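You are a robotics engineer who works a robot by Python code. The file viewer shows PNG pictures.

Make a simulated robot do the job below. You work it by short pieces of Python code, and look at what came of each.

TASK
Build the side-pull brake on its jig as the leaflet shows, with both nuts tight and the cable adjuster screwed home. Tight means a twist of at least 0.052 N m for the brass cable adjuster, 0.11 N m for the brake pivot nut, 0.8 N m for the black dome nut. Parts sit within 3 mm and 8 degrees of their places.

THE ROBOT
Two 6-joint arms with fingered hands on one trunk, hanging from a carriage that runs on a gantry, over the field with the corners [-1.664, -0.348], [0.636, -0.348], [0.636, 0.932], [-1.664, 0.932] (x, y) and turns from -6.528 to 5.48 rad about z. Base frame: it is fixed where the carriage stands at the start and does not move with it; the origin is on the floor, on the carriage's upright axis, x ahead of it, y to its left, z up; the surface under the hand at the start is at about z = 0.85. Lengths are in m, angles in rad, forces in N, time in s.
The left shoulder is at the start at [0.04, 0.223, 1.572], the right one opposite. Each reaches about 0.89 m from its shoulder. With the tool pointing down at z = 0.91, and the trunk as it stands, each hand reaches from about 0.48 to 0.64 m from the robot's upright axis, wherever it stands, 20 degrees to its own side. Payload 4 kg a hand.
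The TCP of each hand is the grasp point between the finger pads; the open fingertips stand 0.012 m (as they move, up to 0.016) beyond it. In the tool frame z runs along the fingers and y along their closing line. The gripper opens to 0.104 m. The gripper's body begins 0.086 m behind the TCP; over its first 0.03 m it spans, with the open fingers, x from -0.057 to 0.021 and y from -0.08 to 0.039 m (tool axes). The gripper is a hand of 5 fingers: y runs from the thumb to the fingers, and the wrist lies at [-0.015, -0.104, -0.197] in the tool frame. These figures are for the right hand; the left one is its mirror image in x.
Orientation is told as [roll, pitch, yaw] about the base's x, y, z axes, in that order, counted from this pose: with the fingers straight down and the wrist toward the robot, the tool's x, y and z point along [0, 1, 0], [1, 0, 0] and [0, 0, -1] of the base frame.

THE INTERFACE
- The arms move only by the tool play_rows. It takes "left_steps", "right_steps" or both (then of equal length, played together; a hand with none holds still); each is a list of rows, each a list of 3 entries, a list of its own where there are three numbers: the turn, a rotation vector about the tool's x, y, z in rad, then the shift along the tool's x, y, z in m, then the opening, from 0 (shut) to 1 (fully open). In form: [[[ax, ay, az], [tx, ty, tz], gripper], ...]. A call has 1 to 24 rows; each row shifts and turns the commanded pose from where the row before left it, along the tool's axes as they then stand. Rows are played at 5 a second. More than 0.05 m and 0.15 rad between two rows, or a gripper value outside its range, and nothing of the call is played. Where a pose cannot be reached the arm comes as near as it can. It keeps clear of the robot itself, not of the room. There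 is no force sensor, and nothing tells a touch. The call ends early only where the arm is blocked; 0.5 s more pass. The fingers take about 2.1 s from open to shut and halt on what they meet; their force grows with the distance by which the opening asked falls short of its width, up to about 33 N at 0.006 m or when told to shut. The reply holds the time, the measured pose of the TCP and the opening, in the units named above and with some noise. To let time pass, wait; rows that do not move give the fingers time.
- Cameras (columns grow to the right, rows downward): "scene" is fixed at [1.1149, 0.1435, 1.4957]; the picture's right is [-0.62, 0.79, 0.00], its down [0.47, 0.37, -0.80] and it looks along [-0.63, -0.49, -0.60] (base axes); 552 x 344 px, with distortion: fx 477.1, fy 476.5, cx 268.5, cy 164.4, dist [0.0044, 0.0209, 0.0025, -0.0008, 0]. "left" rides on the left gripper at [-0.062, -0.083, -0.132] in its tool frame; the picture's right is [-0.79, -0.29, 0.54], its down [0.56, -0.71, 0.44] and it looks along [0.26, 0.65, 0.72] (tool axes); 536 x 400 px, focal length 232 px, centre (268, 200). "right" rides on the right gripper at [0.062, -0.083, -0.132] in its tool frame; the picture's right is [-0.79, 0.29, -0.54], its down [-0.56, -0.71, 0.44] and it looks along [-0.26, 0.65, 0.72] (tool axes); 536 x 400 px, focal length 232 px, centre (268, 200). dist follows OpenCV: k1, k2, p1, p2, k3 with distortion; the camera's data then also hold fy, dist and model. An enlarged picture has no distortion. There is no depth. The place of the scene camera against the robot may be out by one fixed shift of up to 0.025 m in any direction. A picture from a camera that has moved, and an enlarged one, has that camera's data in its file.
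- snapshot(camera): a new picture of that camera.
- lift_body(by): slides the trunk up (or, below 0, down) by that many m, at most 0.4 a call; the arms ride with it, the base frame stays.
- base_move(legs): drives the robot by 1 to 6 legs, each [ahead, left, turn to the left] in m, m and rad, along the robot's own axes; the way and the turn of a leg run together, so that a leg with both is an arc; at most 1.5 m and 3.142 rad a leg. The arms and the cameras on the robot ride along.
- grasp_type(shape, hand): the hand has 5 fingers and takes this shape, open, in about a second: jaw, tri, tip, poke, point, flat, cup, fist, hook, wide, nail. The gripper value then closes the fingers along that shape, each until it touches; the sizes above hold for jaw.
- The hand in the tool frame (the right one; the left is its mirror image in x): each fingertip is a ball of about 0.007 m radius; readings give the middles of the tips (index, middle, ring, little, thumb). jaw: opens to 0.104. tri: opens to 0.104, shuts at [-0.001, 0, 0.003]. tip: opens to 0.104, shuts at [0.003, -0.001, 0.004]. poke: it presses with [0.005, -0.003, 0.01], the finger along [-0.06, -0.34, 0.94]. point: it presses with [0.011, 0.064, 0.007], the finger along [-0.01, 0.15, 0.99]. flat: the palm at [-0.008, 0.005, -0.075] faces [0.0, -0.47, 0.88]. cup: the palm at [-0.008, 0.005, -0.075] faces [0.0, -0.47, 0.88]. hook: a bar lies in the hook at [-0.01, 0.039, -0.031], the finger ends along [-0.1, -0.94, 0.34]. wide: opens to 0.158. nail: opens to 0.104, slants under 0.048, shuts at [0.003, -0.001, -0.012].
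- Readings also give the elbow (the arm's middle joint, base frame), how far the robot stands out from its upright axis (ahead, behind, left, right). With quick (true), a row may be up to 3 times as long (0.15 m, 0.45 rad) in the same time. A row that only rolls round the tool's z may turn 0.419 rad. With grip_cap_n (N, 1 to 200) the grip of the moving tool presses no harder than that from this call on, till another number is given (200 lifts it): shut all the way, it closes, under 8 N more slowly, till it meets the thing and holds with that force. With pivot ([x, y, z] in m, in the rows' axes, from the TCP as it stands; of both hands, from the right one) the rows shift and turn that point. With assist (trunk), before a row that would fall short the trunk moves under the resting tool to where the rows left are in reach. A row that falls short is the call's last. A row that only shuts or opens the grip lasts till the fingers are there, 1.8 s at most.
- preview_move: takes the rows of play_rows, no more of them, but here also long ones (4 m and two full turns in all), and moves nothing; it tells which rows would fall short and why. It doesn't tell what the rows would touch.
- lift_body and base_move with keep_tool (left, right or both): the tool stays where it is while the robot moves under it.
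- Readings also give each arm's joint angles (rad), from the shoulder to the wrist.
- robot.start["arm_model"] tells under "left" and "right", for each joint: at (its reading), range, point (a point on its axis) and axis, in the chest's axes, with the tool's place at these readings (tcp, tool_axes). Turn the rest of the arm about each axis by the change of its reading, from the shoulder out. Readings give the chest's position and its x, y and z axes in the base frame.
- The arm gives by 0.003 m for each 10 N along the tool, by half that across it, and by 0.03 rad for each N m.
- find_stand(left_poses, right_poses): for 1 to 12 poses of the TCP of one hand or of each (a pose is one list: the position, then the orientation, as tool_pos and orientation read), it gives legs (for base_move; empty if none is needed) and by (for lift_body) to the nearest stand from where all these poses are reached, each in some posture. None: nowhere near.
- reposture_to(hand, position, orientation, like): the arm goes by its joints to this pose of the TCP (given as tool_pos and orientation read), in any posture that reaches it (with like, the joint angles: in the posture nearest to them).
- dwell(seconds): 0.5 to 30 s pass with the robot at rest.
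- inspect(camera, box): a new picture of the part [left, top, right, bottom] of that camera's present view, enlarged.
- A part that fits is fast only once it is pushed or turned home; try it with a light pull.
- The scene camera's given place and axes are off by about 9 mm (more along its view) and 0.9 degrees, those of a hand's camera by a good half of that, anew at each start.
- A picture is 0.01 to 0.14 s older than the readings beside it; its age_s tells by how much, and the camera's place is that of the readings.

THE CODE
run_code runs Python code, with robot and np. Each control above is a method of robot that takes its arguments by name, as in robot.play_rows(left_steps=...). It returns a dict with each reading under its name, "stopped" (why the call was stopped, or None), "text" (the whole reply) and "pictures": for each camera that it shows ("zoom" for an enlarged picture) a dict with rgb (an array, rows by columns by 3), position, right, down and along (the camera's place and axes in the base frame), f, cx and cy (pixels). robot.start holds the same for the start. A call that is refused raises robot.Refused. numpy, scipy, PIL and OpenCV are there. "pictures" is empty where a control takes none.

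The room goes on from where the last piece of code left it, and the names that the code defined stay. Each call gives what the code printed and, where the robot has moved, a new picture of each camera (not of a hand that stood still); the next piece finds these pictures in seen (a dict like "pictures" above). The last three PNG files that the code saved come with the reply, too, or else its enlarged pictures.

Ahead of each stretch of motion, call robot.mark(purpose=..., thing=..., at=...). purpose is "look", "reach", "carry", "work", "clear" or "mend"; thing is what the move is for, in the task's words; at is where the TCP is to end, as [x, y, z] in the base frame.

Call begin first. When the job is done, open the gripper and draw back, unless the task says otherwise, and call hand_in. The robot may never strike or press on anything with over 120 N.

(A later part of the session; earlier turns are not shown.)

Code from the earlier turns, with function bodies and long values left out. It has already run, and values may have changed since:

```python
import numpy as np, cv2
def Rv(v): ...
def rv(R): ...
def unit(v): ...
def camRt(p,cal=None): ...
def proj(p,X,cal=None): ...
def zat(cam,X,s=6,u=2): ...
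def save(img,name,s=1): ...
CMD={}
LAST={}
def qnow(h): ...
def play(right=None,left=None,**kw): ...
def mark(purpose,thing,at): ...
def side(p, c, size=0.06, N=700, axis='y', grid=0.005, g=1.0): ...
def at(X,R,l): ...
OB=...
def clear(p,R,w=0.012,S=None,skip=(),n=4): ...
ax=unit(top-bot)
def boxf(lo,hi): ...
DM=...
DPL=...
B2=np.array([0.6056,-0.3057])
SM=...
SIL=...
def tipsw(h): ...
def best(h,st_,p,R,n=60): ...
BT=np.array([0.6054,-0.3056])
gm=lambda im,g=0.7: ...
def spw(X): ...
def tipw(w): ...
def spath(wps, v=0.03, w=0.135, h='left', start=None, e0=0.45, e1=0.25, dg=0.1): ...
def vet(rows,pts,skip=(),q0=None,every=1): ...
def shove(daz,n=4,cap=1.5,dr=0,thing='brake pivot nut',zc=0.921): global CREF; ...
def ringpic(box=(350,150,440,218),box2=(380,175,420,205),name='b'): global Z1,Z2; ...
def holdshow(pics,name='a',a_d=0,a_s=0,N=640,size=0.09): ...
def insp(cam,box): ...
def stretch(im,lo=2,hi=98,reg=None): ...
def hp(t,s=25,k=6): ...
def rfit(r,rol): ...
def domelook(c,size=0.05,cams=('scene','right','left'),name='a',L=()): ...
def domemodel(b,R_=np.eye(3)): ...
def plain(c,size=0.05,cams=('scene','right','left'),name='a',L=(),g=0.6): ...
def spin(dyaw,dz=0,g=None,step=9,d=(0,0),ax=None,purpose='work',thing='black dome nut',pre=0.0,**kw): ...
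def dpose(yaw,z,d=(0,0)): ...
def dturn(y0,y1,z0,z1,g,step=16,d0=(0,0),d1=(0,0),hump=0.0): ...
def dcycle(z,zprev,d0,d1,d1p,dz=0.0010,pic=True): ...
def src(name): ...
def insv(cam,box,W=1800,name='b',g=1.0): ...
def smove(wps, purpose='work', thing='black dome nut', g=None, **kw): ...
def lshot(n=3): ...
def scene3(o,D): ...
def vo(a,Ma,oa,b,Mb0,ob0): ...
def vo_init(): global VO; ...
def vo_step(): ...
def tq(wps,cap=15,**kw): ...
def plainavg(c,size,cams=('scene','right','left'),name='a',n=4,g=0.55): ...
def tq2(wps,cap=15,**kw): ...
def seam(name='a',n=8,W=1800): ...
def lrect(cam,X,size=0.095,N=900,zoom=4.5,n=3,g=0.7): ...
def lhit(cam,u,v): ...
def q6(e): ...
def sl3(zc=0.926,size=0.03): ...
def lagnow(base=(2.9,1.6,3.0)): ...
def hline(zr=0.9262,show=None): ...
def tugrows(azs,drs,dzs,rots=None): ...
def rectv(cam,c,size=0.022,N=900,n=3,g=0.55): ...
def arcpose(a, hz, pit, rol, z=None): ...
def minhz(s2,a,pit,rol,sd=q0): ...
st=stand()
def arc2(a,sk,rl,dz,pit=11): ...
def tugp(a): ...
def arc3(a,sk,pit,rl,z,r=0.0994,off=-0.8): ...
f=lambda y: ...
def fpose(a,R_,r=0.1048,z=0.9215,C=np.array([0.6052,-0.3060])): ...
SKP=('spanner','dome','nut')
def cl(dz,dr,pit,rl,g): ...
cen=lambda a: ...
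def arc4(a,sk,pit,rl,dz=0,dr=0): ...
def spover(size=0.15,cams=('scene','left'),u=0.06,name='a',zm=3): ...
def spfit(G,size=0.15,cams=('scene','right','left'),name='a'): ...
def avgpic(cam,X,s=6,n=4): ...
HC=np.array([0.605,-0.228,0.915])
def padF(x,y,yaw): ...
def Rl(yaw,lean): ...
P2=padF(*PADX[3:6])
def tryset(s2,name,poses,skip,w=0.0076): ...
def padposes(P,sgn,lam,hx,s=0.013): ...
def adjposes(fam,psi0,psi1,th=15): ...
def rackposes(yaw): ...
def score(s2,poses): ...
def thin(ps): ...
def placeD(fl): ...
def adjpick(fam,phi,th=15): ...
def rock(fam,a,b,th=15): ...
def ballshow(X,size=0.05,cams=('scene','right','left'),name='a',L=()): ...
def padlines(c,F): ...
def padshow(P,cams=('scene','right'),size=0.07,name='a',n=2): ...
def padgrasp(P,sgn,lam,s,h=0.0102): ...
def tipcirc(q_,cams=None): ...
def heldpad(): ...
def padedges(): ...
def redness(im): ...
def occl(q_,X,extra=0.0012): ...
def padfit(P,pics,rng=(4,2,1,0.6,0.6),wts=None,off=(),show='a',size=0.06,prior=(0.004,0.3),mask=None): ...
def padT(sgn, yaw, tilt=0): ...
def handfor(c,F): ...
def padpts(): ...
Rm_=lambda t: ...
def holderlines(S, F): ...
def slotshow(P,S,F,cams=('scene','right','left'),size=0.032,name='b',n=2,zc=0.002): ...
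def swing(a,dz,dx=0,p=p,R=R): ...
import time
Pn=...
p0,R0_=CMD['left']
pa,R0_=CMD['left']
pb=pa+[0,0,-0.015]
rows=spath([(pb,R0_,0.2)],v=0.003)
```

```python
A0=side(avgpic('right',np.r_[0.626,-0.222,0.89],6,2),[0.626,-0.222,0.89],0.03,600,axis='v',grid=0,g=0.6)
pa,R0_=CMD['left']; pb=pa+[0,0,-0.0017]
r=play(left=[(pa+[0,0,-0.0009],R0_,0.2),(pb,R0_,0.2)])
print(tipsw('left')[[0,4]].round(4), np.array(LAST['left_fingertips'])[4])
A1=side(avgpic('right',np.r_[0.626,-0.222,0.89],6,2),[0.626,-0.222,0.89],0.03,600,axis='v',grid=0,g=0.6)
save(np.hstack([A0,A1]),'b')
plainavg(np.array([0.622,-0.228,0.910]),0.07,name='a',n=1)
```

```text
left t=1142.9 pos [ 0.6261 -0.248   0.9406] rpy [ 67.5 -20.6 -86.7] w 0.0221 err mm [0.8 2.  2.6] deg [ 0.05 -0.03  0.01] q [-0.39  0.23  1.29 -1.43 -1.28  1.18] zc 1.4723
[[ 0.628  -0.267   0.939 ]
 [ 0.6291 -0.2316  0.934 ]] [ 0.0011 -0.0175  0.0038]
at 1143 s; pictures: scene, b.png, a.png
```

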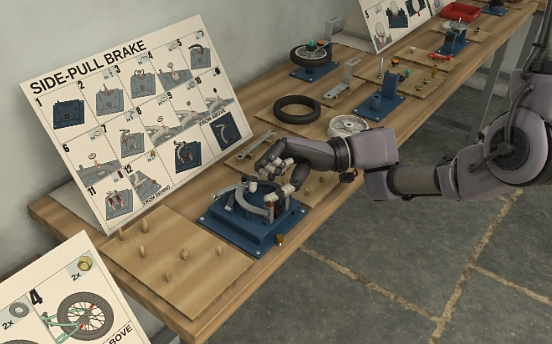

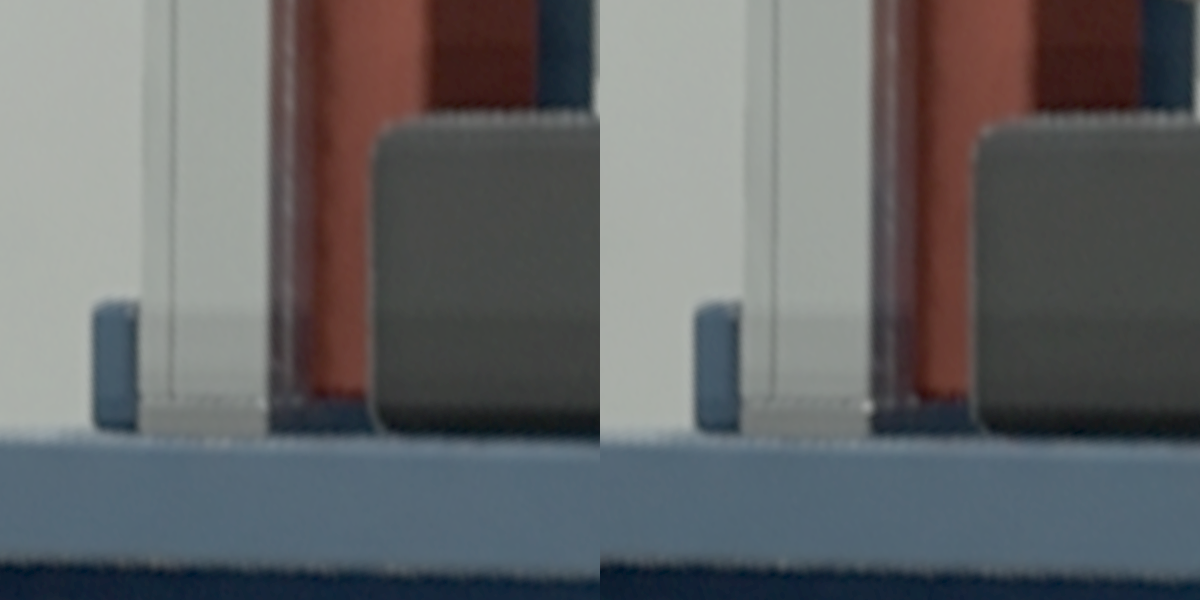

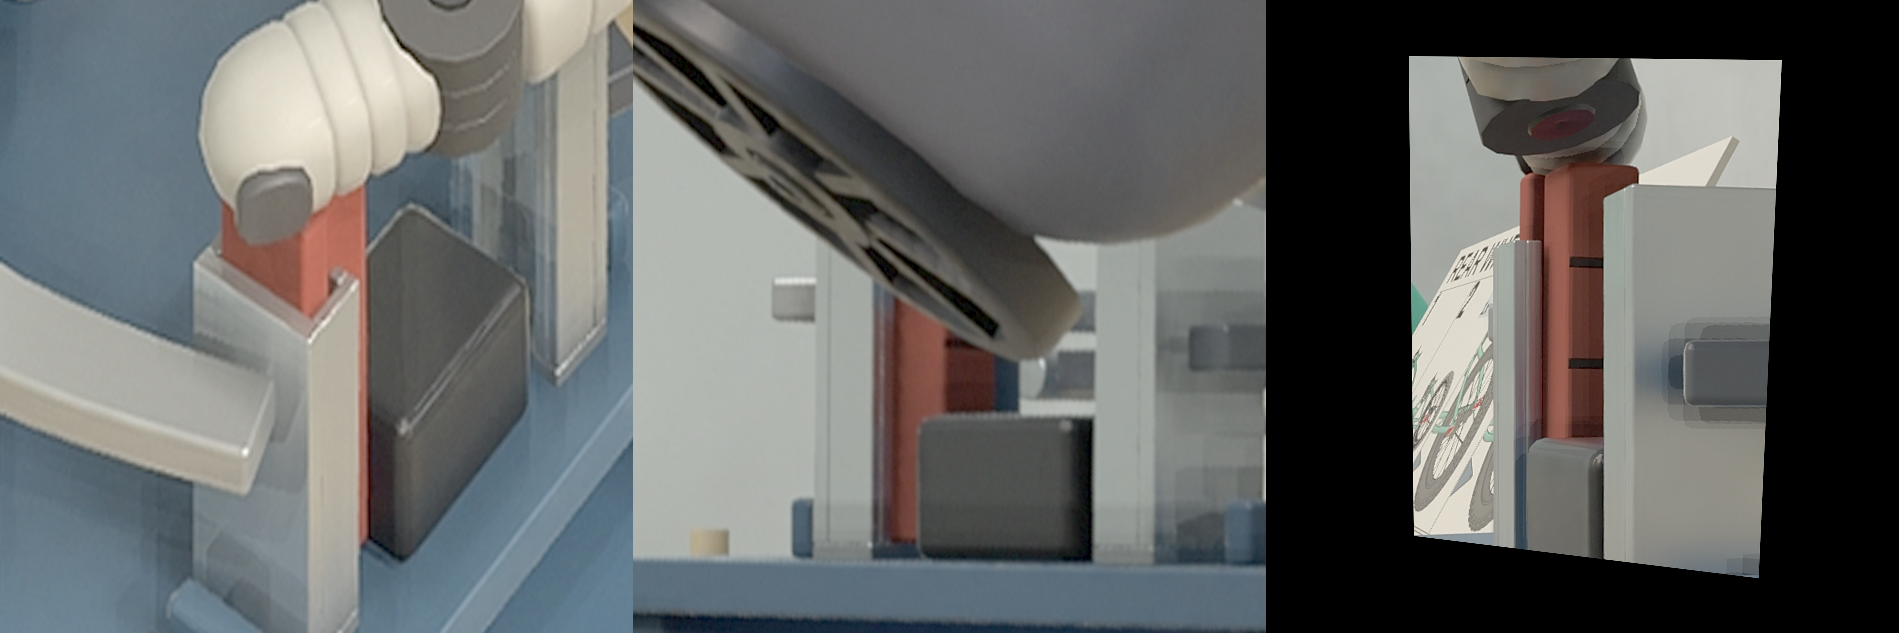

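```python
print(list(OB.keys())); print(SKP)
import linecache,re
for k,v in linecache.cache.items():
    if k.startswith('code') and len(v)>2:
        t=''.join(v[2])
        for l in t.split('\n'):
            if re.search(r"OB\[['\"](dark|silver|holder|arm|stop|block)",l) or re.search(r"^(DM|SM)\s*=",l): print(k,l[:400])
print({k:np.round(v,4) for k,v in DM.items()}); print({k:np.round(v,4) for k,v in SM.items()})
print(src('Rd')); print(src('Rl')); print(src('best')); print(src('chain')); print(src('score')); print(src('carry'))
```

```text
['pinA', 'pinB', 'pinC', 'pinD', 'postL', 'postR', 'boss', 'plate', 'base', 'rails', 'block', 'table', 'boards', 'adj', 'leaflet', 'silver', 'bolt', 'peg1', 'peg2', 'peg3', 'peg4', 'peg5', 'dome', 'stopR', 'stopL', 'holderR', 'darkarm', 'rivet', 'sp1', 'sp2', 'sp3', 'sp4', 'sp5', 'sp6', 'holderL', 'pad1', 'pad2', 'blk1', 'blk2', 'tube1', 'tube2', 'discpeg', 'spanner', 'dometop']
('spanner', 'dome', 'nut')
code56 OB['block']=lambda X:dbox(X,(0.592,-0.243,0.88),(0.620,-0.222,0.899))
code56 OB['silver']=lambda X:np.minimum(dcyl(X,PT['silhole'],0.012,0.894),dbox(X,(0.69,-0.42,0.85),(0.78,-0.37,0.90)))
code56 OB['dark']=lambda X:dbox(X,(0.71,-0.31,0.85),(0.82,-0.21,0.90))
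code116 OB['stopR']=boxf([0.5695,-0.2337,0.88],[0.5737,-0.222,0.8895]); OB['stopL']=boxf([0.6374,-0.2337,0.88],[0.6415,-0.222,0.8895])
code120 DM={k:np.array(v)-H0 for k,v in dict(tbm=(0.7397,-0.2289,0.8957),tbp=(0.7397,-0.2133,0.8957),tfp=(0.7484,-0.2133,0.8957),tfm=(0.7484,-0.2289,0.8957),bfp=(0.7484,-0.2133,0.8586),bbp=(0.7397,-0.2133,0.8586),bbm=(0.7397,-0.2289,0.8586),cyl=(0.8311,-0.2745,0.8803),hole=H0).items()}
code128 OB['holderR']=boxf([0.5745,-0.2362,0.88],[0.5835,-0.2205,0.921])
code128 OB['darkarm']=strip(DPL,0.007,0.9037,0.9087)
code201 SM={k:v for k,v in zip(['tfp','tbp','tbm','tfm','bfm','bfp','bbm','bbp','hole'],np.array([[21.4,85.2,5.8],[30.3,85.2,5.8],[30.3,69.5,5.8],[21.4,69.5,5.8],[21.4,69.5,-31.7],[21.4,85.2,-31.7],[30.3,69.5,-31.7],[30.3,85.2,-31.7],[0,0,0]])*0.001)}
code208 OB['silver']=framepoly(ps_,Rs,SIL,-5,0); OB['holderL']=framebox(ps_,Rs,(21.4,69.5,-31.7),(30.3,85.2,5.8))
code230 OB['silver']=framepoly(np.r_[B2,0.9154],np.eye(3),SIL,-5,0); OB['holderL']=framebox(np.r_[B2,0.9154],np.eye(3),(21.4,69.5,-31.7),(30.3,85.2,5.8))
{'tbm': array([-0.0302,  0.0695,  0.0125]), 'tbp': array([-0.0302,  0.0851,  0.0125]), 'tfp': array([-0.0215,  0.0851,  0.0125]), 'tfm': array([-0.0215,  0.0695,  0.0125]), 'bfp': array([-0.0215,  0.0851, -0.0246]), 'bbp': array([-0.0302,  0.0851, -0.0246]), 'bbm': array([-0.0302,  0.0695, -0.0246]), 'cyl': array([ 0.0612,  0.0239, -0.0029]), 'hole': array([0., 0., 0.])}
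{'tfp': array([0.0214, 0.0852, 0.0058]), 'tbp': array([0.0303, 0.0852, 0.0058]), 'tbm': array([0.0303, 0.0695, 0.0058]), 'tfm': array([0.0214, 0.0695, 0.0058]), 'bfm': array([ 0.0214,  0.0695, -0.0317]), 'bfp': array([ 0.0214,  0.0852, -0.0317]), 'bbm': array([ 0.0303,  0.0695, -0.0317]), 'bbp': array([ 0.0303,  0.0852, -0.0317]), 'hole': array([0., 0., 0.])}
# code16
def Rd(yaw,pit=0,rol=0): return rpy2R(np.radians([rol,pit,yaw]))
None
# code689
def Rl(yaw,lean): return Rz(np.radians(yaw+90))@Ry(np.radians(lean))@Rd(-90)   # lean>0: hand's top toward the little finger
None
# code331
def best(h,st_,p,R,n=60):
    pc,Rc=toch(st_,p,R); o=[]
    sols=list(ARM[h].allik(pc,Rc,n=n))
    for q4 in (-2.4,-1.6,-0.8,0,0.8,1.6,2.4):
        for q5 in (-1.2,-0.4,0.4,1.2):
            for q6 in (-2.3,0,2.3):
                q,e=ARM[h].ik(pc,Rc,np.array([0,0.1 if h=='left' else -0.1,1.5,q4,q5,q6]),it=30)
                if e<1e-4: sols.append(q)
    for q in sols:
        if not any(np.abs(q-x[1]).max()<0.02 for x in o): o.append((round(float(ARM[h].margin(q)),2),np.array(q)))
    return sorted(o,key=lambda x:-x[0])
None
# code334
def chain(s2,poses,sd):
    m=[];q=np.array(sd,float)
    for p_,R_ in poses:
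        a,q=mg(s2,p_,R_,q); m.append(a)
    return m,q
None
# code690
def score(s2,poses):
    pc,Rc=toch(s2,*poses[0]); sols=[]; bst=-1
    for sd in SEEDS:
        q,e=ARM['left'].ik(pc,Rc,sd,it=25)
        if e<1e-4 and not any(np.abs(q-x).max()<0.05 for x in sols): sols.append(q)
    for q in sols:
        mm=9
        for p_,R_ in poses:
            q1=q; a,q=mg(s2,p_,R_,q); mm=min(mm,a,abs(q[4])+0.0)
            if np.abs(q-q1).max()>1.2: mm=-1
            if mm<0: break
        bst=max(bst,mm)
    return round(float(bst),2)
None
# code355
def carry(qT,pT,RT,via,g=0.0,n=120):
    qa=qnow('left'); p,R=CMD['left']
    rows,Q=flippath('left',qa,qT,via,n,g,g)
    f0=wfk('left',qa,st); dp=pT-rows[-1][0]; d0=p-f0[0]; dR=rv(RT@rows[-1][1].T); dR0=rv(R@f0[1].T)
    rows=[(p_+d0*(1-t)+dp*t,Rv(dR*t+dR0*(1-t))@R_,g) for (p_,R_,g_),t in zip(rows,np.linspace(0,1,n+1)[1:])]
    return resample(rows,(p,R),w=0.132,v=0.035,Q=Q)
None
at 1143 s; pictures: none, as the robot has not moved
```

```python
print(np.round(DPL,4)); print(np.round(SIL,1)); print(B2,BT)
import matplotlib
matplotlib.use('Agg')
import matplotlib.pyplot as plt
fig,ax=plt.subplots(figsize=(10,9))
gx,gy=np.meshgrid(np.arange(0.54,0.70,0.0005),np.arange(-0.35,-0.19,0.0005))
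for z_,c_ in ((0.9125,'b'),(0.906,'k'),(0.895,'g')):
    X=np.c_[gx.ravel(),gy.ravel(),np.full(gx.size,z_)]
    d=np.min([f(X) for k,f in OB.items() if k not in SKP],0).reshape(gx.shape)
    ax.contour(gx,gy,d,[0.0002],colors=c_,linewidths=1)
ax.set_aspect('equal'); ax.grid(); fig.savefig('a.png',dpi=90)
```

```text
[[ 0.6668 -0.2863]
 [ 0.6457 -0.2983]
 [ 0.6257 -0.3043]
 [ 0.6057 -0.3057]
 [ 0.5877 -0.3003]
 [ 0.574  -0.2905]
 [ 0.5657 -0.2753]
 [ 0.5632 -0.2593]
 [ 0.5657 -0.2423]
 [ 0.5707 -0.2253]]
[[ 15.5  -4. ]
 [ 27.    0.5]
 [ 36.   10. ]
 [ 43.   22. ]
 [ 47.5  32. ]
 [ 49.   44. ]
 [ 48.   56. ]
 [ 45.   66. ]
 [ 39.   83. ]
 [ 30.   80. ]
 [ 33.   72. ]
 [ 36.5  58. ]
 [ 37.5  48. ]
 [ 36.5  37. ]
 [ 33.   27. ]
 [ 27.   19.5]
 [ 18.   12. ]
 [  6.    8. ]
 [  0.   10. ]
 [ -7.    7. ]
 [-10.    0. ]
 [ -7.   -7. ]
 [  0.  -10. ]
 [  4.  -10. ]
 [ 15.  -15. ]
 [ 30.  -20.5]
 [ 42.  -22.5]
 [ 55.  -24. ]
 [ 66.  -24. ]
 [ 66.  -16. ]
 [ 55.  -16. ]
 [ 42.  -14. ]
 [ 30.  -10. ]]
[ 0.6056 -0.3057] [ 0.6054 -0.3056]
Traceback (most recent call last):
  File "code717", line 2, in <module>
    import matplotlib
ModuleNotFoundError: No module named 'matplotlib'
at 1143 s; pictures: none, as the robot has not moved
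```

```python
OB['pad1']=boxf([0.6182,-0.234,0.884],[0.6325,-0.2225,0.9285])
print(st, qnow('left').round(2))
Cs=np.array([0.6075,-0.2585,0.9085])
for yaw in (-140,-160,-180,0,-20):
  for lean in (-25,-10,0,15):
    for pit in (0,):
        R_=Rl(yaw,lean); p_=at(Cs,R_,np.array([-0.003,-0.001,0.004]))
        b=best('left',st,p_,R_,n=12)
        print(yaw,lean,[(x[0],x[1].round(2).tolist()) for x in b[:2]],clear(p_,R_,S=tipw(0.032),skip=SKP,n=3))
pg,Rg,Xg=padgrasp(P2,-1,45,0.0165); print(pg,[(x[0],x[1].round(2).tolist()) for x in best('left',st,pg,Rg,n=12)[:3]])
```

```text
(0.2461, 0.198, np.float64(-2.0269309963426556), 1.474) [-0.39  0.23  1.29 -1.43 -1.28  1.18]
-140 -25 [(0.3, [-0.85, 1.06, 1.51, -1.91, -0.07, 2.38]), (0.0, [-0.86, 1.19, 1.78, 2.86, 0.26, -2.27])] [(-5.3, 'pad1', 19), (-3.4, 'holderL', 18), (2.7, 'darkarm', 3)]
-140 -10 [(0.34, [-0.81, 0.97, 1.45, -0.77, 0.22, 1.3]), (0.29, [-0.86, 1.01, 1.75, 0.76, -0.15, -0.18])] [(-1.5, 'holderL', 18), (-1.3, 'pad1', 19), (4.3, 'darkarm', 2)]
-140 0 [(0.43, [-0.72, 0.98, 1.32, -0.83, 0.47, 1.45]), (0.34, [-0.81, 1.17, 1.7, 1.74, -0.24, -0.87])] [(0.3, 'holderL', 18), (0.5, 'dometop', 42), (1.3, 'pad1', 19)]
-140 15 [(0.65, [-0.5, 0.93, 1.04, -0.94, 0.88, 1.59]), (0.58, [-0.57, 1.11, 1.43, 2.1, -0.69, -1.13])] [(-9.0, 'dometop', 42), (-0.2, 'bolt', 42), (2.6, 'holderL', 15)]
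-160 -25 [(0.31, [-0.84, 0.9, 1.5, -0.44, 0.24, 0.49]), (0.26, [-0.9, 1.21, 1.76, 2.27, 0.0, -1.91])] [(-0.3, 'pad1', 21), (1.2, 'holderL', 19), (2.3, 'darkarm', 3)]
-160 -10 [(0.43, [-0.72, 0.98, 1.31, -0.82, 0.55, 1.06]), (0.36, [-0.79, 1.21, 1.68, 2.03, -0.31, -1.5])] [(3.6, 'darkarm', 2), (4.3, 'silver', 17), (5.5, 'holderL', 18)]
-160 0 [(0.58, [-0.57, 0.97, 1.16, -0.98, 0.8, 1.26]), (0.51, [-0.65, 1.15, 1.56, 2.01, -0.6, -1.42])] [(2.0, 'dometop', 42), (3.8, 'silver', 17), (4.5, 'darkarm', 2)]
-160 15 [(0.8, [-0.29, 0.9, 0.86, -1.19, 1.21, 1.4]), (0.79, [-0.36, 1.02, 1.3, 1.91, -1.07, -1.33])] [(-8.5, 'dometop', 42), (0.9, 'bolt', 42), (2.8, 'silver', 17)]
-180 -25 [(0.41, [-0.75, 0.94, 1.31, -0.65, 0.61, 0.45]), (0.35, [-0.79, 1.21, 1.58, 2.51, -0.41, -2.4])] [(0.8, 'holderR', 6), (2.3, 'darkarm', 2), (3.8, 'silver', 17)]
-180 -10 [(0.58, [-0.57, 0.97, 1.16, -0.99, 0.88, 0.88]), (0.51, [-0.64, 1.15, 1.55, 2.06, -0.68, -1.84])] [(3.5, 'darkarm', 2), (3.7, 'silver', 17), (6.2, 'holderR', 4)]
-180 0 [(0.76, [-0.4, 0.94, 1.02, -1.18, 1.12, 1.06]), (0.68, [-0.47, 1.07, 1.45, 1.89, -0.97, -1.66])] [(3.5, 'silver', 17), (4.3, 'darkarm', 2), (7.0, 'dometop', 44)]
-180 15 [(0.61, [-0.16, 0.92, 1.2, 1.69, -1.4, -1.53]), (0.54, [-0.09, 0.86, 0.72, -1.47, 1.46, 1.18])] [(-3.8, 'dometop', 44), (3.0, 'silver', 17), (5.1, 'bolt', 45)]
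0 -25 [(0.06, [-0.02, 0.44, 1.36, -0.05, -1.95, 1.75])] [(-2.8, 'silver', 4), (4.7, 'pinC', 2), (6.6, 'darkarm', 15)]
0 -10 [(0.2, [-0.2, 0.46, 1.58, -0.06, -1.81, 1.96])] [(-1.4, 'silver', 3), (4.9, 'pinC', 2), (6.4, 'darkarm', 15)]
0 0 [(0.32, [-0.31, 0.45, 1.68, -0.12, -1.68, 2.1])] [(-0.6, 'silver', 3), (5.1, 'pinC', 2), (6.3, 'darkarm', 15)]
0 15 [(0.54, [-0.45, 0.42, 1.74, -0.29, -1.46, 2.33])] [(-1.0, 'pad1', 42), (0.3, 'silver', 3), (5.0, 'holderL', 42)]
-20 -25 [(0.22, [-0.13, 0.4, 1.48, -0.23, -1.79, 1.49])] [(-2.4, 'silver', 4), (5.3, 'holderR', 15), (6.1, 'block', 15)]
-20 -10 [(0.39, [-0.31, 0.45, 1.67, -0.17, -1.62, 1.72])] [(-0.3, 'silver', 3), (4.7, 'holderR', 17), (5.3, 'block', 15)]
-20 0 [(0.54, [-0.43, 0.48, 1.75, -0.18, -1.46, 1.89])] [(0.3, 'silver', 3), (2.7, 'holderR', 18), (4.8, 'block', 15)]
-20 15 [(0.57, [-0.59, 0.5, 1.78, -0.3, -1.19, 2.17])] [(-0.5, 'holderR', 18), (0.2, 'pad1', 44), (0.9, 'silver', 3)]
[ 0.4004 -0.3272  0.8722] [(0.26, [-0.22, 0.08, 1.62, 2.09, 0.81, -2.58]), (0.17, [-0.19, -0.0, 1.21, -1.53, -0.71, 1.11])]
at 1143 s; pictures: none, as the robot has not moved
```

```python
print(src('strip'))
Rs_=Rl(-8,3)
def spr(c,w,R_=Rs_):
    p_=at(c,R_,np.array([-0.003,-0.001,0.004])); S=tipw(w); X=p_+S[:,:3]@R_.T
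    return [round(float((OB[k](X)-S[:,3]).min()*1000),1) for k in ('darkarm','silver','holderR','holderL','pad1','dometop','pinC','pinA','pinB','pinD','block')]
for z_ in (0.9085,0.911):
  for cx in (0.602,0.604,0.606):
    for w in (0.025,0.035,0.04):
        print(z_,cx,w,spr(np.array([cx,-0.2590,z_]),w))
```

```text
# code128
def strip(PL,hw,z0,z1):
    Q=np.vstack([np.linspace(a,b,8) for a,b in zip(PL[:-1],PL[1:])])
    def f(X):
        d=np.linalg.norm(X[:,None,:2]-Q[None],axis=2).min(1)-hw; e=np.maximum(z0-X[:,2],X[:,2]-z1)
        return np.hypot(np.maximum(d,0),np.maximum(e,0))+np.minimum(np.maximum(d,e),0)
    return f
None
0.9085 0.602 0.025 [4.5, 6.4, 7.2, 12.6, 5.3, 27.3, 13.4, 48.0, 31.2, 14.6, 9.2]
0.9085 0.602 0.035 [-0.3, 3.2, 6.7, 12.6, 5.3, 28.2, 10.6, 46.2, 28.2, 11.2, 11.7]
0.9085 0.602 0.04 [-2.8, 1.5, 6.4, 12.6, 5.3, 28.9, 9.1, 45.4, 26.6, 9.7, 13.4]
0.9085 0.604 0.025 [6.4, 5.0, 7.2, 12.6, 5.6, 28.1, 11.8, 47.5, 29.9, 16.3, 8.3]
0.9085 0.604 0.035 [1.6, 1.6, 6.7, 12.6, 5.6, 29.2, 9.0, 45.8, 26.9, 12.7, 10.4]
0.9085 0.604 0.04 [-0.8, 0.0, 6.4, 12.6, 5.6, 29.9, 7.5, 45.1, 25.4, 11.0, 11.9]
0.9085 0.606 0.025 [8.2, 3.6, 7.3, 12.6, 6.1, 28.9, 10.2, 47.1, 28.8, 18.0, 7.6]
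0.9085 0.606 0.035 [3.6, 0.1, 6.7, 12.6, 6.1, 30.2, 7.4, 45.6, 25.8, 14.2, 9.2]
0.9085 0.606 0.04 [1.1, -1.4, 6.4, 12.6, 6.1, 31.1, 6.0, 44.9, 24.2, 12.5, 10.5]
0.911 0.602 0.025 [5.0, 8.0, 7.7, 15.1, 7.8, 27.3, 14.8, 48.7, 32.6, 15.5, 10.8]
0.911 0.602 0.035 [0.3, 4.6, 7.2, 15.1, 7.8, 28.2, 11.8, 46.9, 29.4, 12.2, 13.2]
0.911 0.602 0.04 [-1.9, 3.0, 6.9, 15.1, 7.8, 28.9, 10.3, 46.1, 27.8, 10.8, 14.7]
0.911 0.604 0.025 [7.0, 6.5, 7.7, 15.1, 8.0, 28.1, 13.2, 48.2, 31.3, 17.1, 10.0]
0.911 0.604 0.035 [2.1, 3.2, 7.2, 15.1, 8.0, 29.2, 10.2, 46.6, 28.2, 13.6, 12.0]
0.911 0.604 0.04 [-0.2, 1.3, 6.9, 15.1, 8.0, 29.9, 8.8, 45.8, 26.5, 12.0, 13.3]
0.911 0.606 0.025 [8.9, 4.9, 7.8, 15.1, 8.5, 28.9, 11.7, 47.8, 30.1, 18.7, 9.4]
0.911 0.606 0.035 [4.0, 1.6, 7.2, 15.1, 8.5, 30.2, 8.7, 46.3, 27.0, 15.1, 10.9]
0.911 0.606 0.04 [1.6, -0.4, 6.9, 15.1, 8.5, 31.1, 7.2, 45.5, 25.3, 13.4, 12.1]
at 1143 s; pictures: none, as the robot has not moved
```

```python
p0,R0_=CMD['left']
ps_=at(np.array([0.6045,-0.2605,0.9075]),Rs_,np.array([-0.003,-0.001,0.004]))
def sl(Ra,Rb,t): return Ra@Rv(rv(Ra.T@Rb)*t)
wps=[(p0+[-0.001,0,0.012],R0_,0.2),(np.array([0.614,-0.254,0.965]),sl(R0_,Rs_,0.45),0.2),(ps_+[0,0,0.035],sl(R0_,Rs_,0.93),0.2),(ps_+[0,0,0.015],Rs_,0.2),(ps_,Rs_,0.2)]
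rows=spath(wps,v=0.012,w=0.125)
q_=vet(rows,lambda g:tipw(g*0.104),skip=SKP)
```

```text
19 rows, step [0.011 0.119] min margin 0.32 q end [-0.38  0.45  1.72 -0.18 -1.56  2.05]
  clear [(-0.5, 'pad1'), (9.0, 'pad1'), (13.8, 'pad1'), (16.0, 'pad1'), (17.9, 'pad1'), (19.7, 'pad1'), (21.6, 'pad1'), (23.4, 'pad1'), (25.2, 'pad1'), (26.8, 'pad1'), (28.4, 'pad1'), (27.1, 'holderR'), (24.8, 'holderR'), (22.0, 'holderR'), (17.6, 'holderR'), (12.6, 'holderR'), (10.5, 'silver'), (6.7, 'silver'), (4.7, 'pad1')]
at 1143 s; pictures: none, as the robot has not moved
```

```python
mark('reach','brake arms, to spread them to their stops',ps_)
r=play(left=rows)
print(tipsw('left')[[0,4]].round(4))
plainavg(np.array([0.605,-0.25,0.912]),0.11,name='a',n=1)
holdshow([avgpic('scene',HC,6,2)],'b',N=1000,size=0.08)
```

```text
left t=1147.0 pos [ 0.6039 -0.2544  0.9145] rpy [-3.   0.  -8.3] w 0.0213 err mm [-2.   3.1  3.1] deg [-0.01  0.   -0.34] q [-0.39  0.46  1.74 -0.18 -1.56  2.06] zc 1.4722
[[ 0.62   -0.2643  0.911 ]
 [ 0.586  -0.2519  0.9116]]
at 1147 s; pictures: scene, left, a.png, b.png
```

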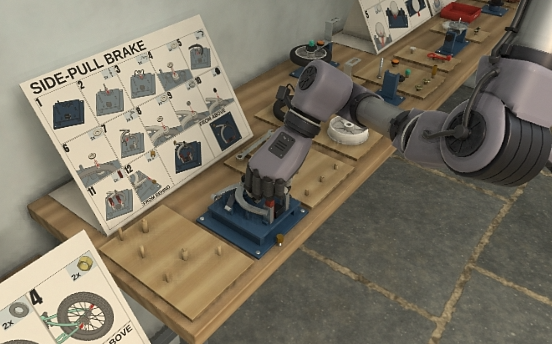

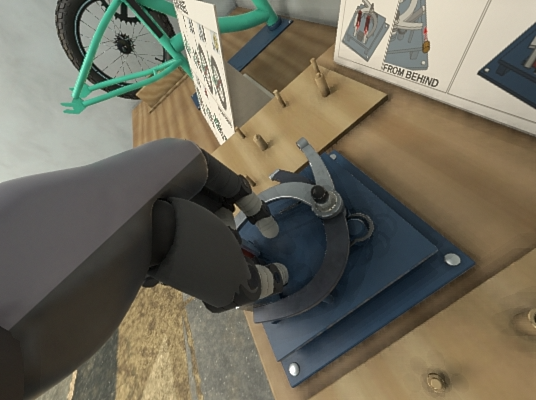

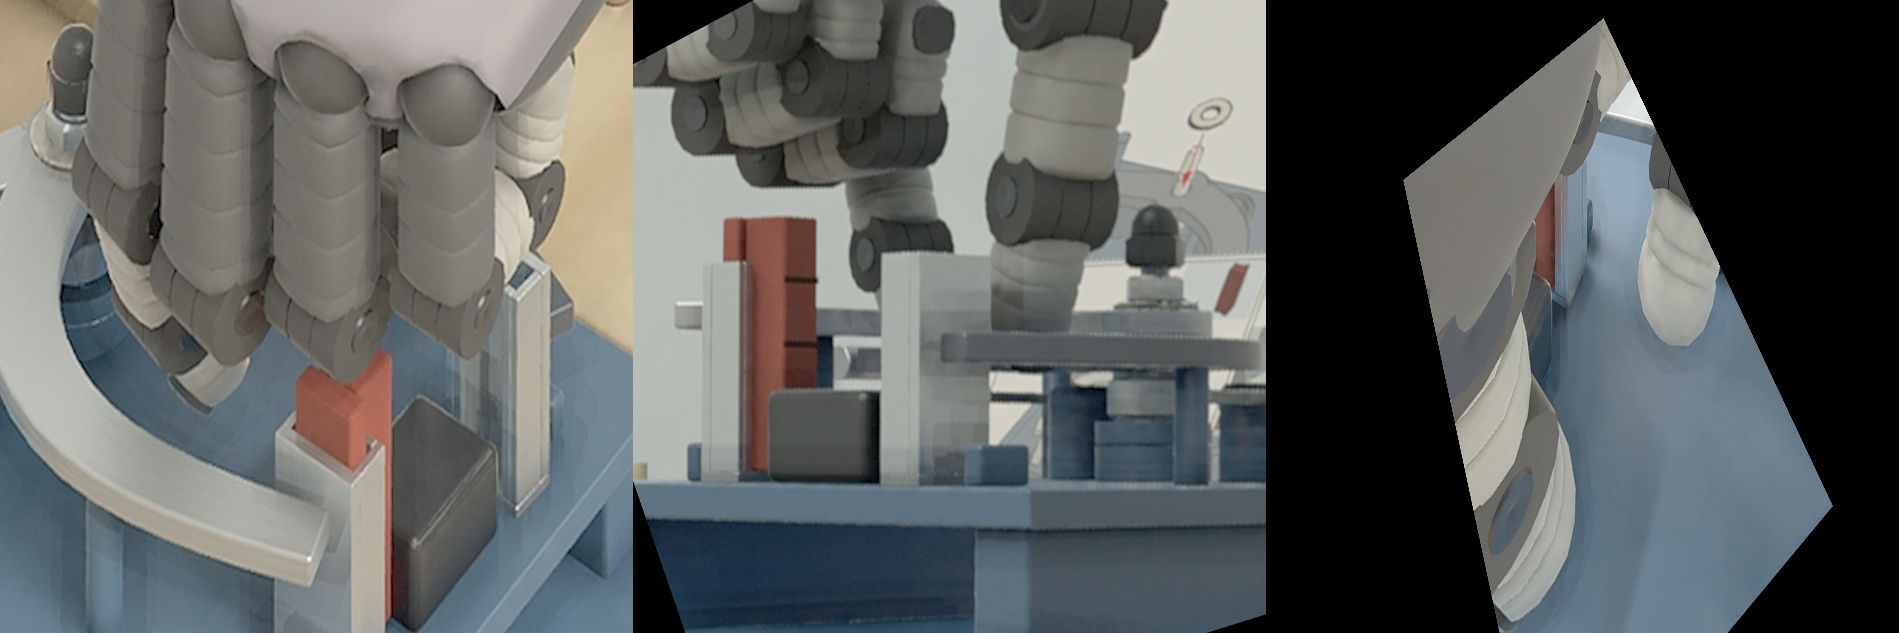

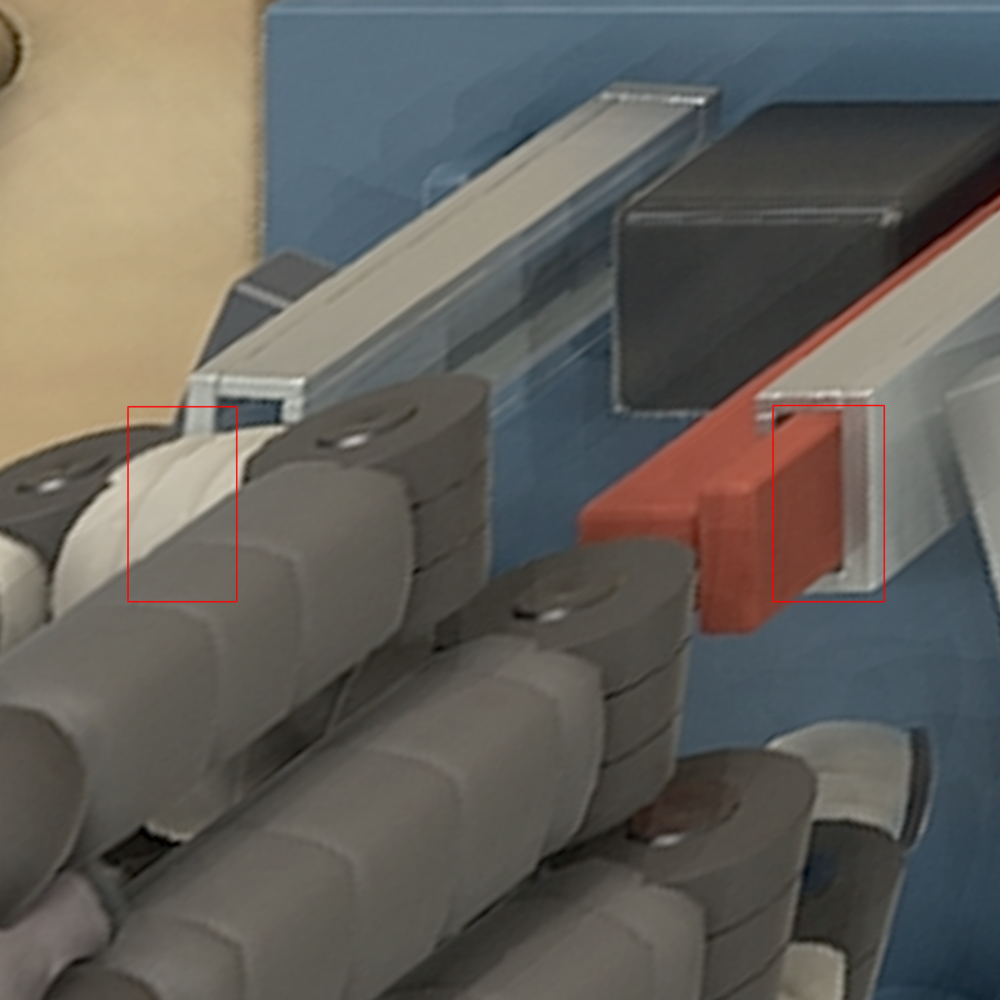

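```python
def holdside(name=None):
    c=np.r_[0.605,-0.228,0.905]; P_=avgpic('right',c,6,2); im=side(P_,c,0.08,960,axis='v',grid=0,g=0.6)
    d=c-camRt(P_)[1]; e=unit(np.cross(d,[0,0,1]))
    for M_,col in ((DM,(255,0,0)),(SM,(255,255,0))):
        for k in ('tbm','tbp','tfp'):
            X=np.r_[M_[k][:2]+BT,0.921]; uv=proj(P_,X); o,dd=camRt(P_)[1],unit(X-camRt(P_)[1]); n=np.cross(e,[0,0,1]); t=((c-o)@n)/(dd@n); Y=o+t*dd
            u=480+(Y-c)@e/0.08*960; v=480-(Y[2]-c[2])/0.08*960
            cv2.line(im,(int(round(u)),int(v)-25),(int(round(u)),int(v)+5),col,1)
    if name: save(im,name)
    return im
H0_=holdside()
p0,R0_=CMD['left']; p1=p0+[0.0015,0,-0.0015]
mark('work','brake arms, spread to their stops',p1)
r=play(left=[(p0+(p1-p0)*0.5,R0_,0.25),(p1,R0_,0.30),(p1,R0_,0.34),(p1,R0_,0.37)],grip_cap_n=20)
print(tipsw('left')[[0,4]].round(4))
H1_=holdside(); save(np.hstack([H0_,H1_]),'a')
holdshow([avgpic('scene',HC,6,2)],'b',N=900,size=0.08)
```

```text
left t=1148.8 pos [ 0.6068 -0.2553  0.9137] rpy [-3.1  0.  -8.4] w 0.0377 err mm [-0.7  2.2  3.9] deg [-0.07  0.02 -0.42] q [-0.4   0.46  1.74 -0.17 -1.55  2.06] zc 1.4723
[[ 0.631  -0.2666  0.91  ]
 [ 0.5795 -0.2519  0.9107]]
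at 1153 s; pictures: scene, left, a.png, b.png
```

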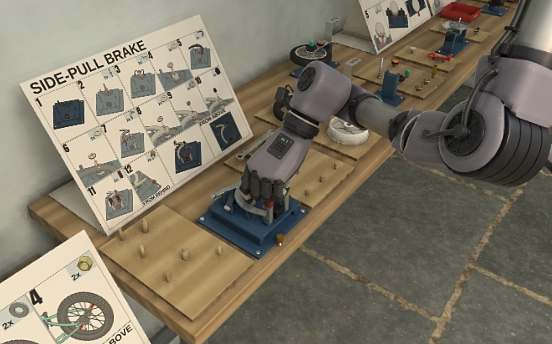

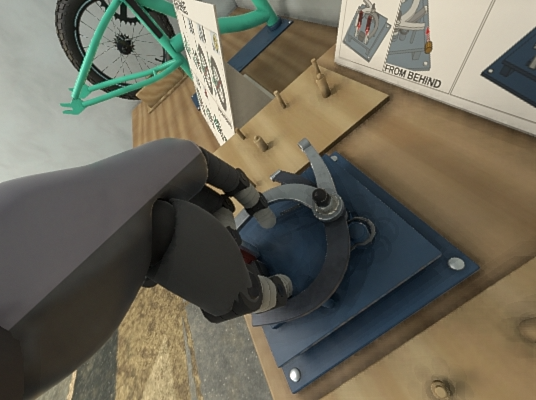

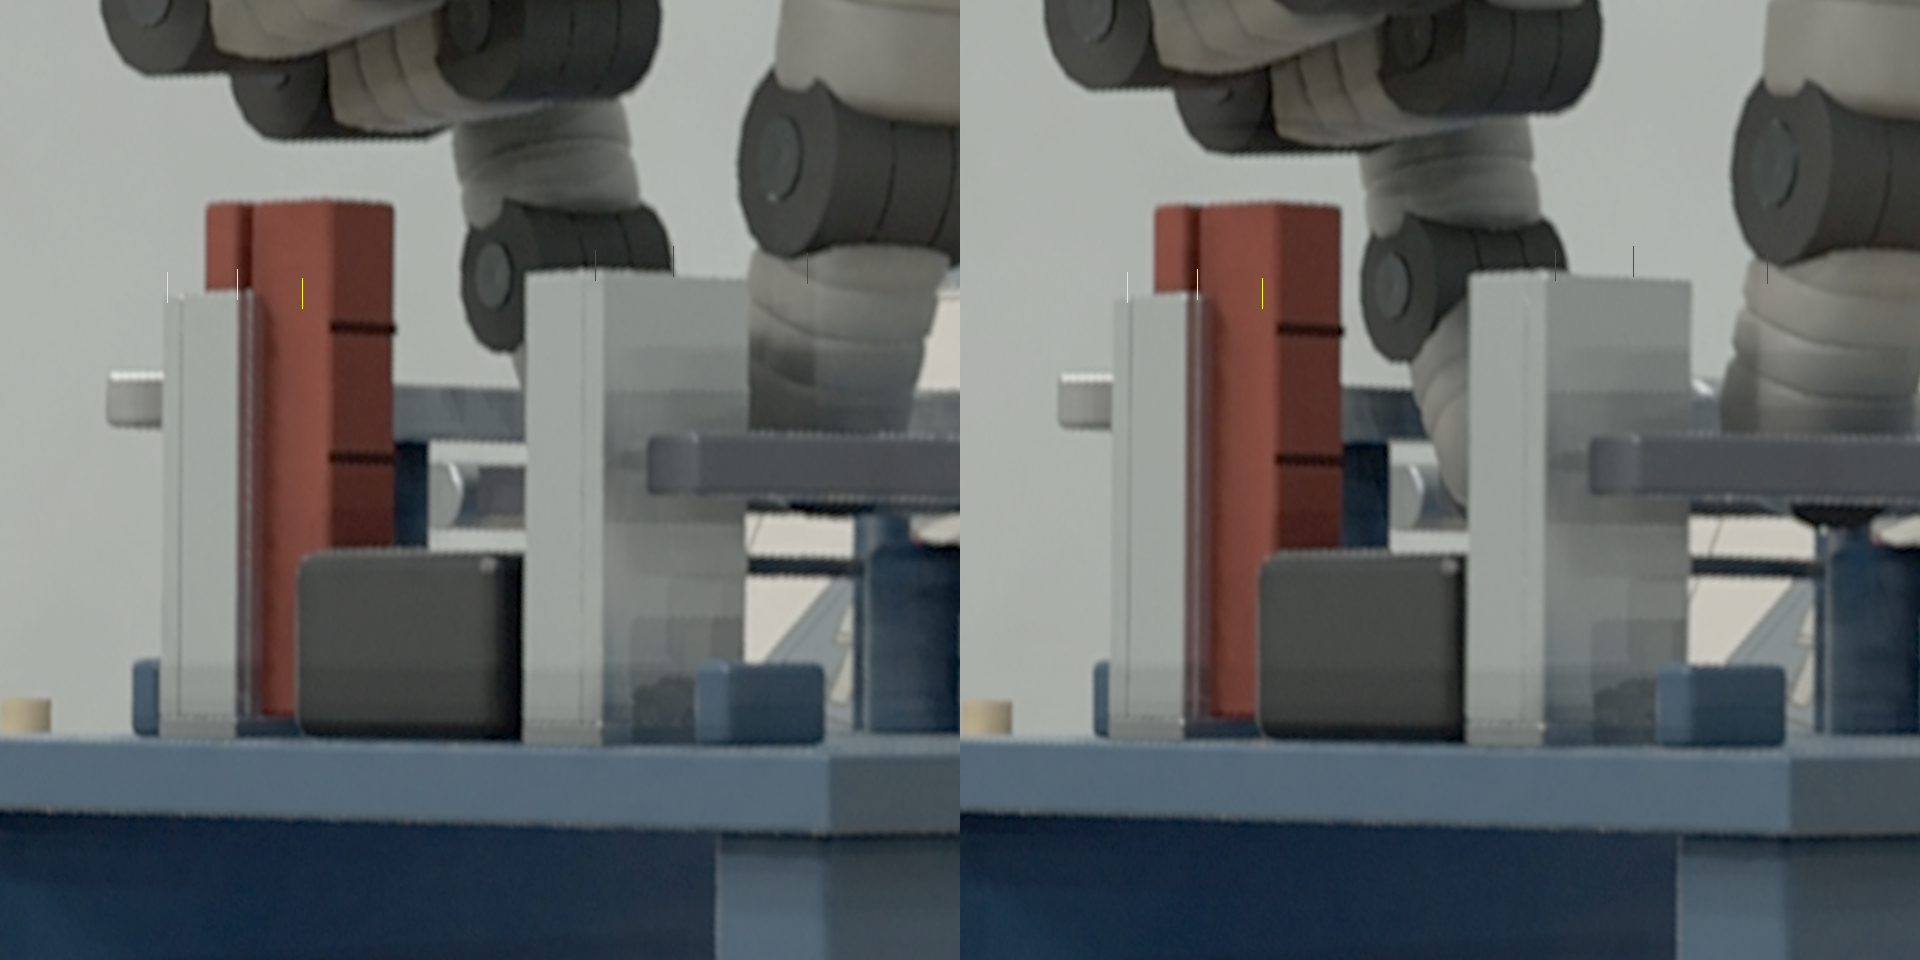

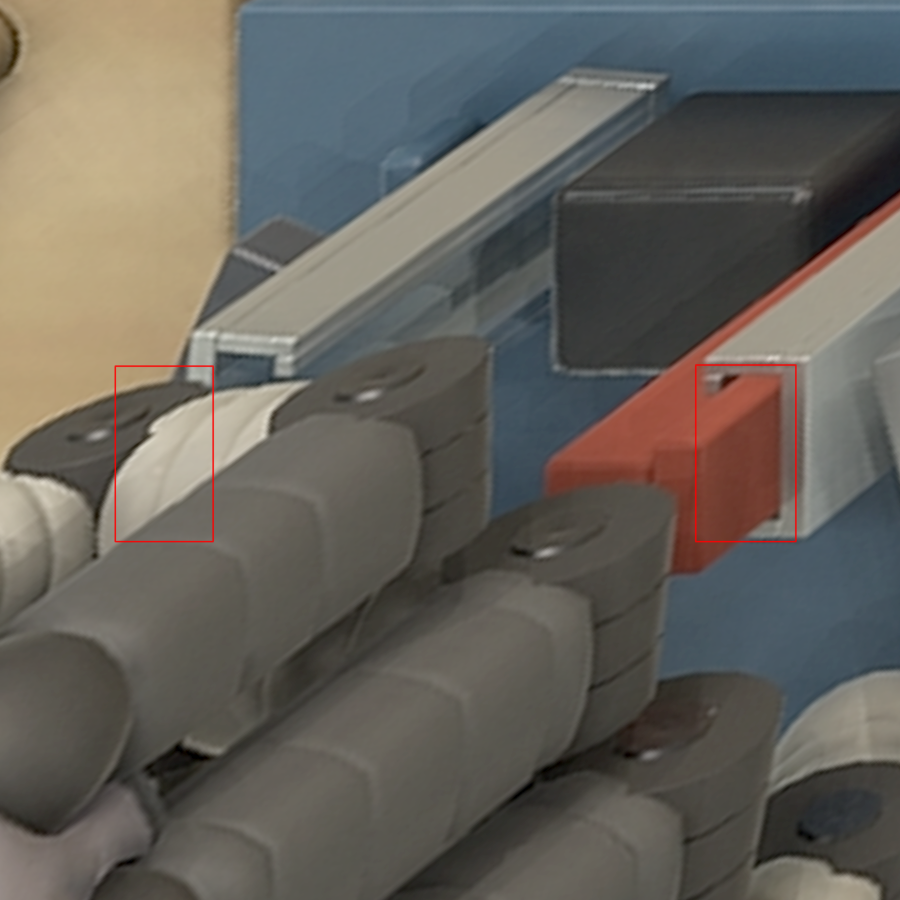

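```python
p0,R0_=CMD['left']; ey=R0_[:,1]
def sp(g): return p0-ey*(g-0.37)*0.104*0.5
r=play(left=[(sp(g),R0_,g) for g in (0.39,0.41,0.42)],grip_cap_n=20)
print(tipsw('left')[[0,4]].round(4),np.array(LAST['left_fingertips'])[[0,4]])
H0_=H1_; H1_=holdside(); save(np.hstack([H0_,H1_]),'a')
q_=zat('left',np.r_[0.578,-0.255,0.908],4,1); save(gm(q_['rgb'],0.6),'b',1.6)
```

```text
left t=1154.5 pos [ 0.6063 -0.2552  0.9143] rpy [-3.1  0.  -8.4] w 0.0405 err mm [1.5 1.9 4.5] deg [-0.08  0.05 -0.42] q [-0.4   0.46  1.74 -0.18 -1.56  2.06] zc 1.4723
[[ 0.632  -0.2666  0.9102]
 [ 0.5788 -0.2514  0.9112]] [[-0.0073  0.0271  0.0044]
 [-0.0001 -0.0278  0.0031]]
at 1158 s; pictures: scene, left, a.png, b.png
```

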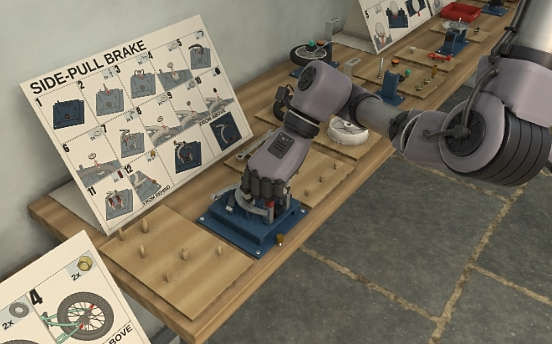

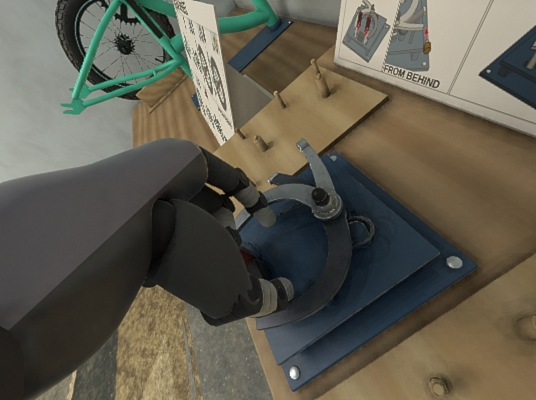

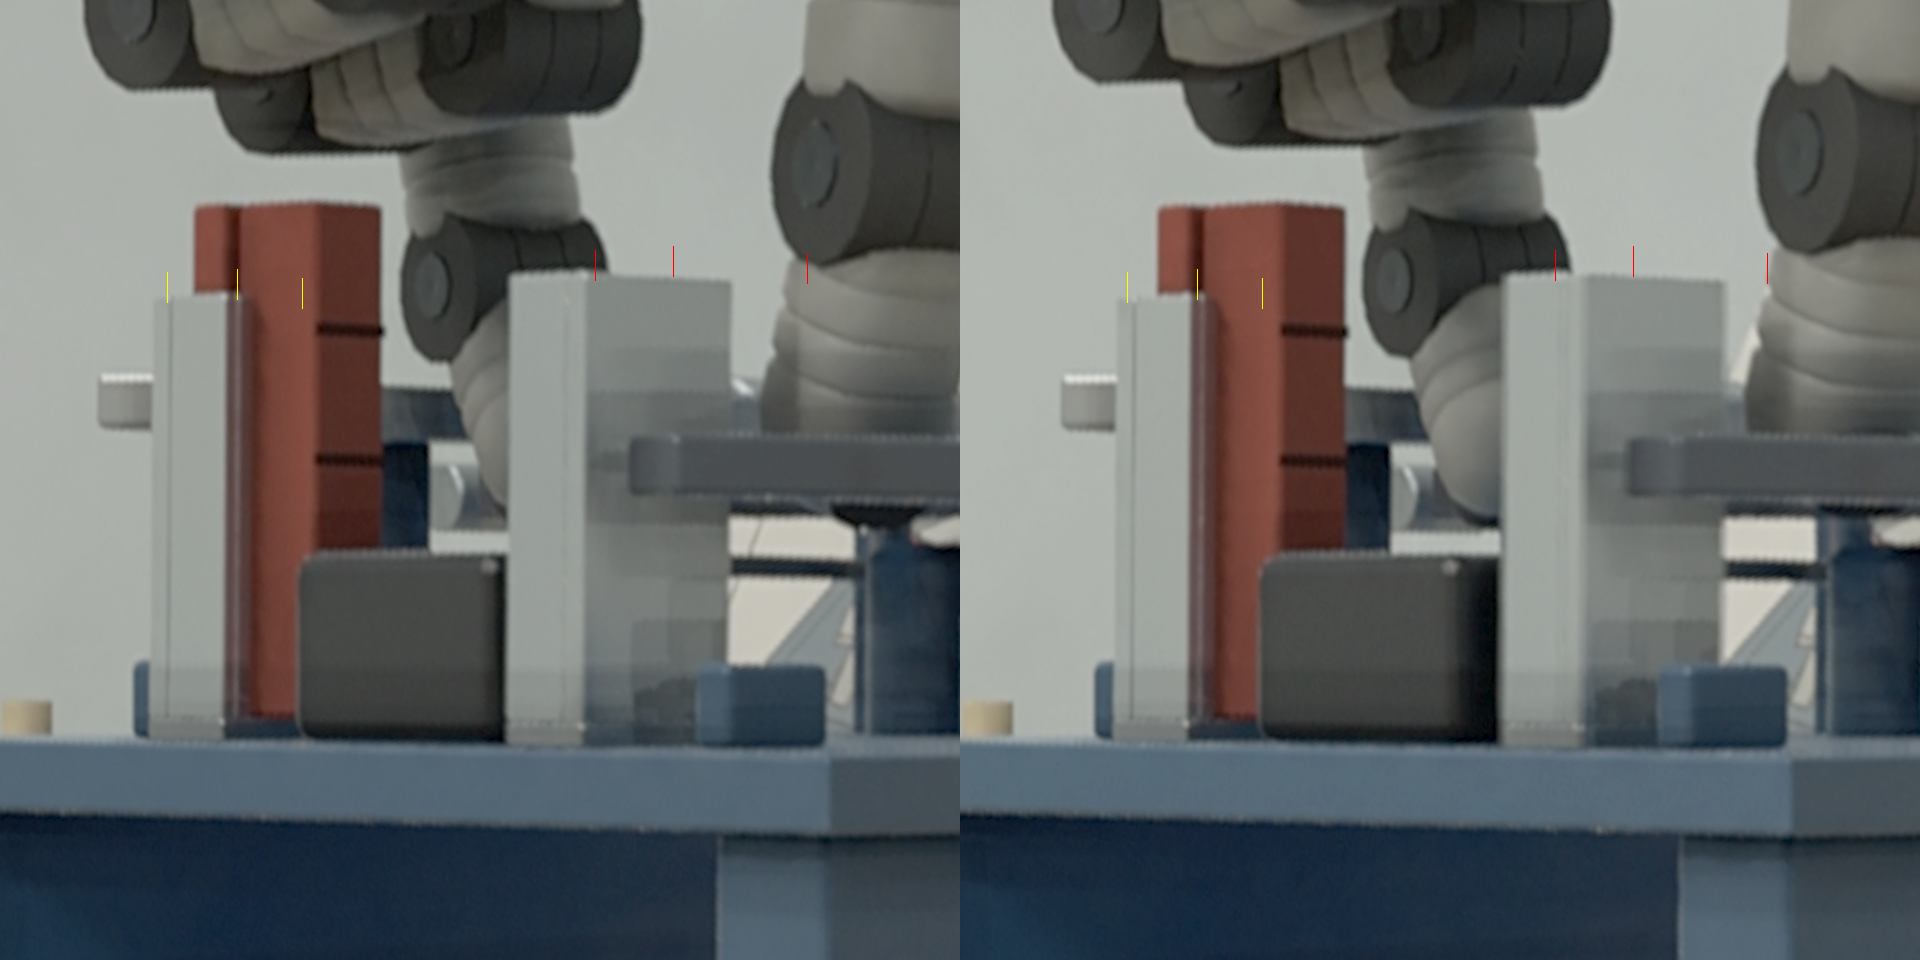

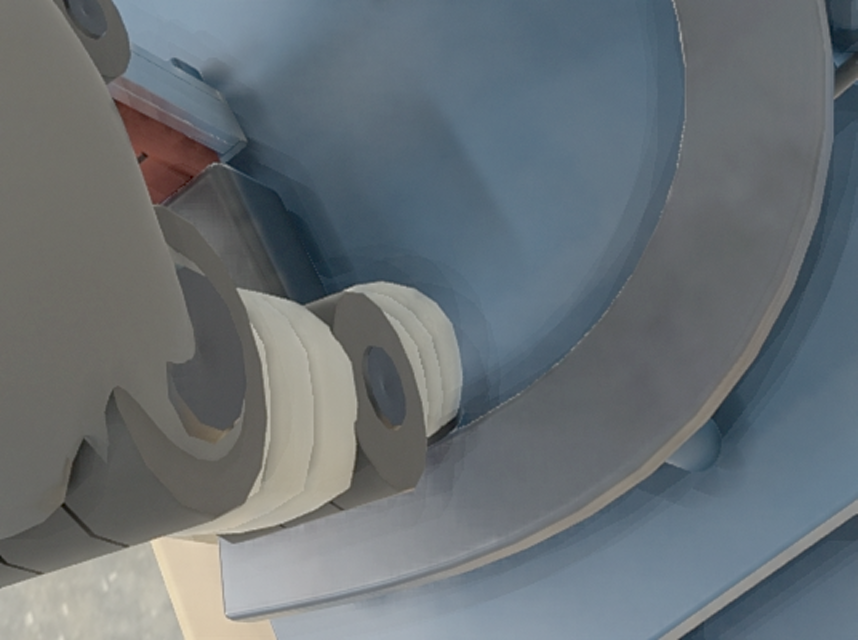

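```python
H0_=holdside()
r=play(left=[(sp(g),R0_,g) for g in (0.435,0.45)],grip_cap_n=20)
print(tipsw('left')[[0,4]].round(4),np.array(LAST['left_fingertips'])[[0,4]])
time.sleep(1.0)
H1_=holdside(); save(np.hstack([H0_,H1_]),'a')
holdshow([avgpic('scene',HC,6,2)],'b',N=900,size=0.08)
```

```text
left t=1158.9 pos [ 0.6044 -0.2557  0.9138] rpy [-3.1  0.  -8.4] w 0.0452 err mm [1.1 1.2 3.9] deg [-0.08  0.04 -0.42] q [-0.39  0.45  1.74 -0.18 -1.56  2.05] zc 1.4723
[[ 0.6313 -0.2684  0.9101]
 [ 0.5753 -0.2516  0.9109]] [[-0.0084  0.0284  0.004 ]
 [ 0.     -0.0295  0.0028]]
at 1165 s; pictures: scene, left, a.png, b.png
```

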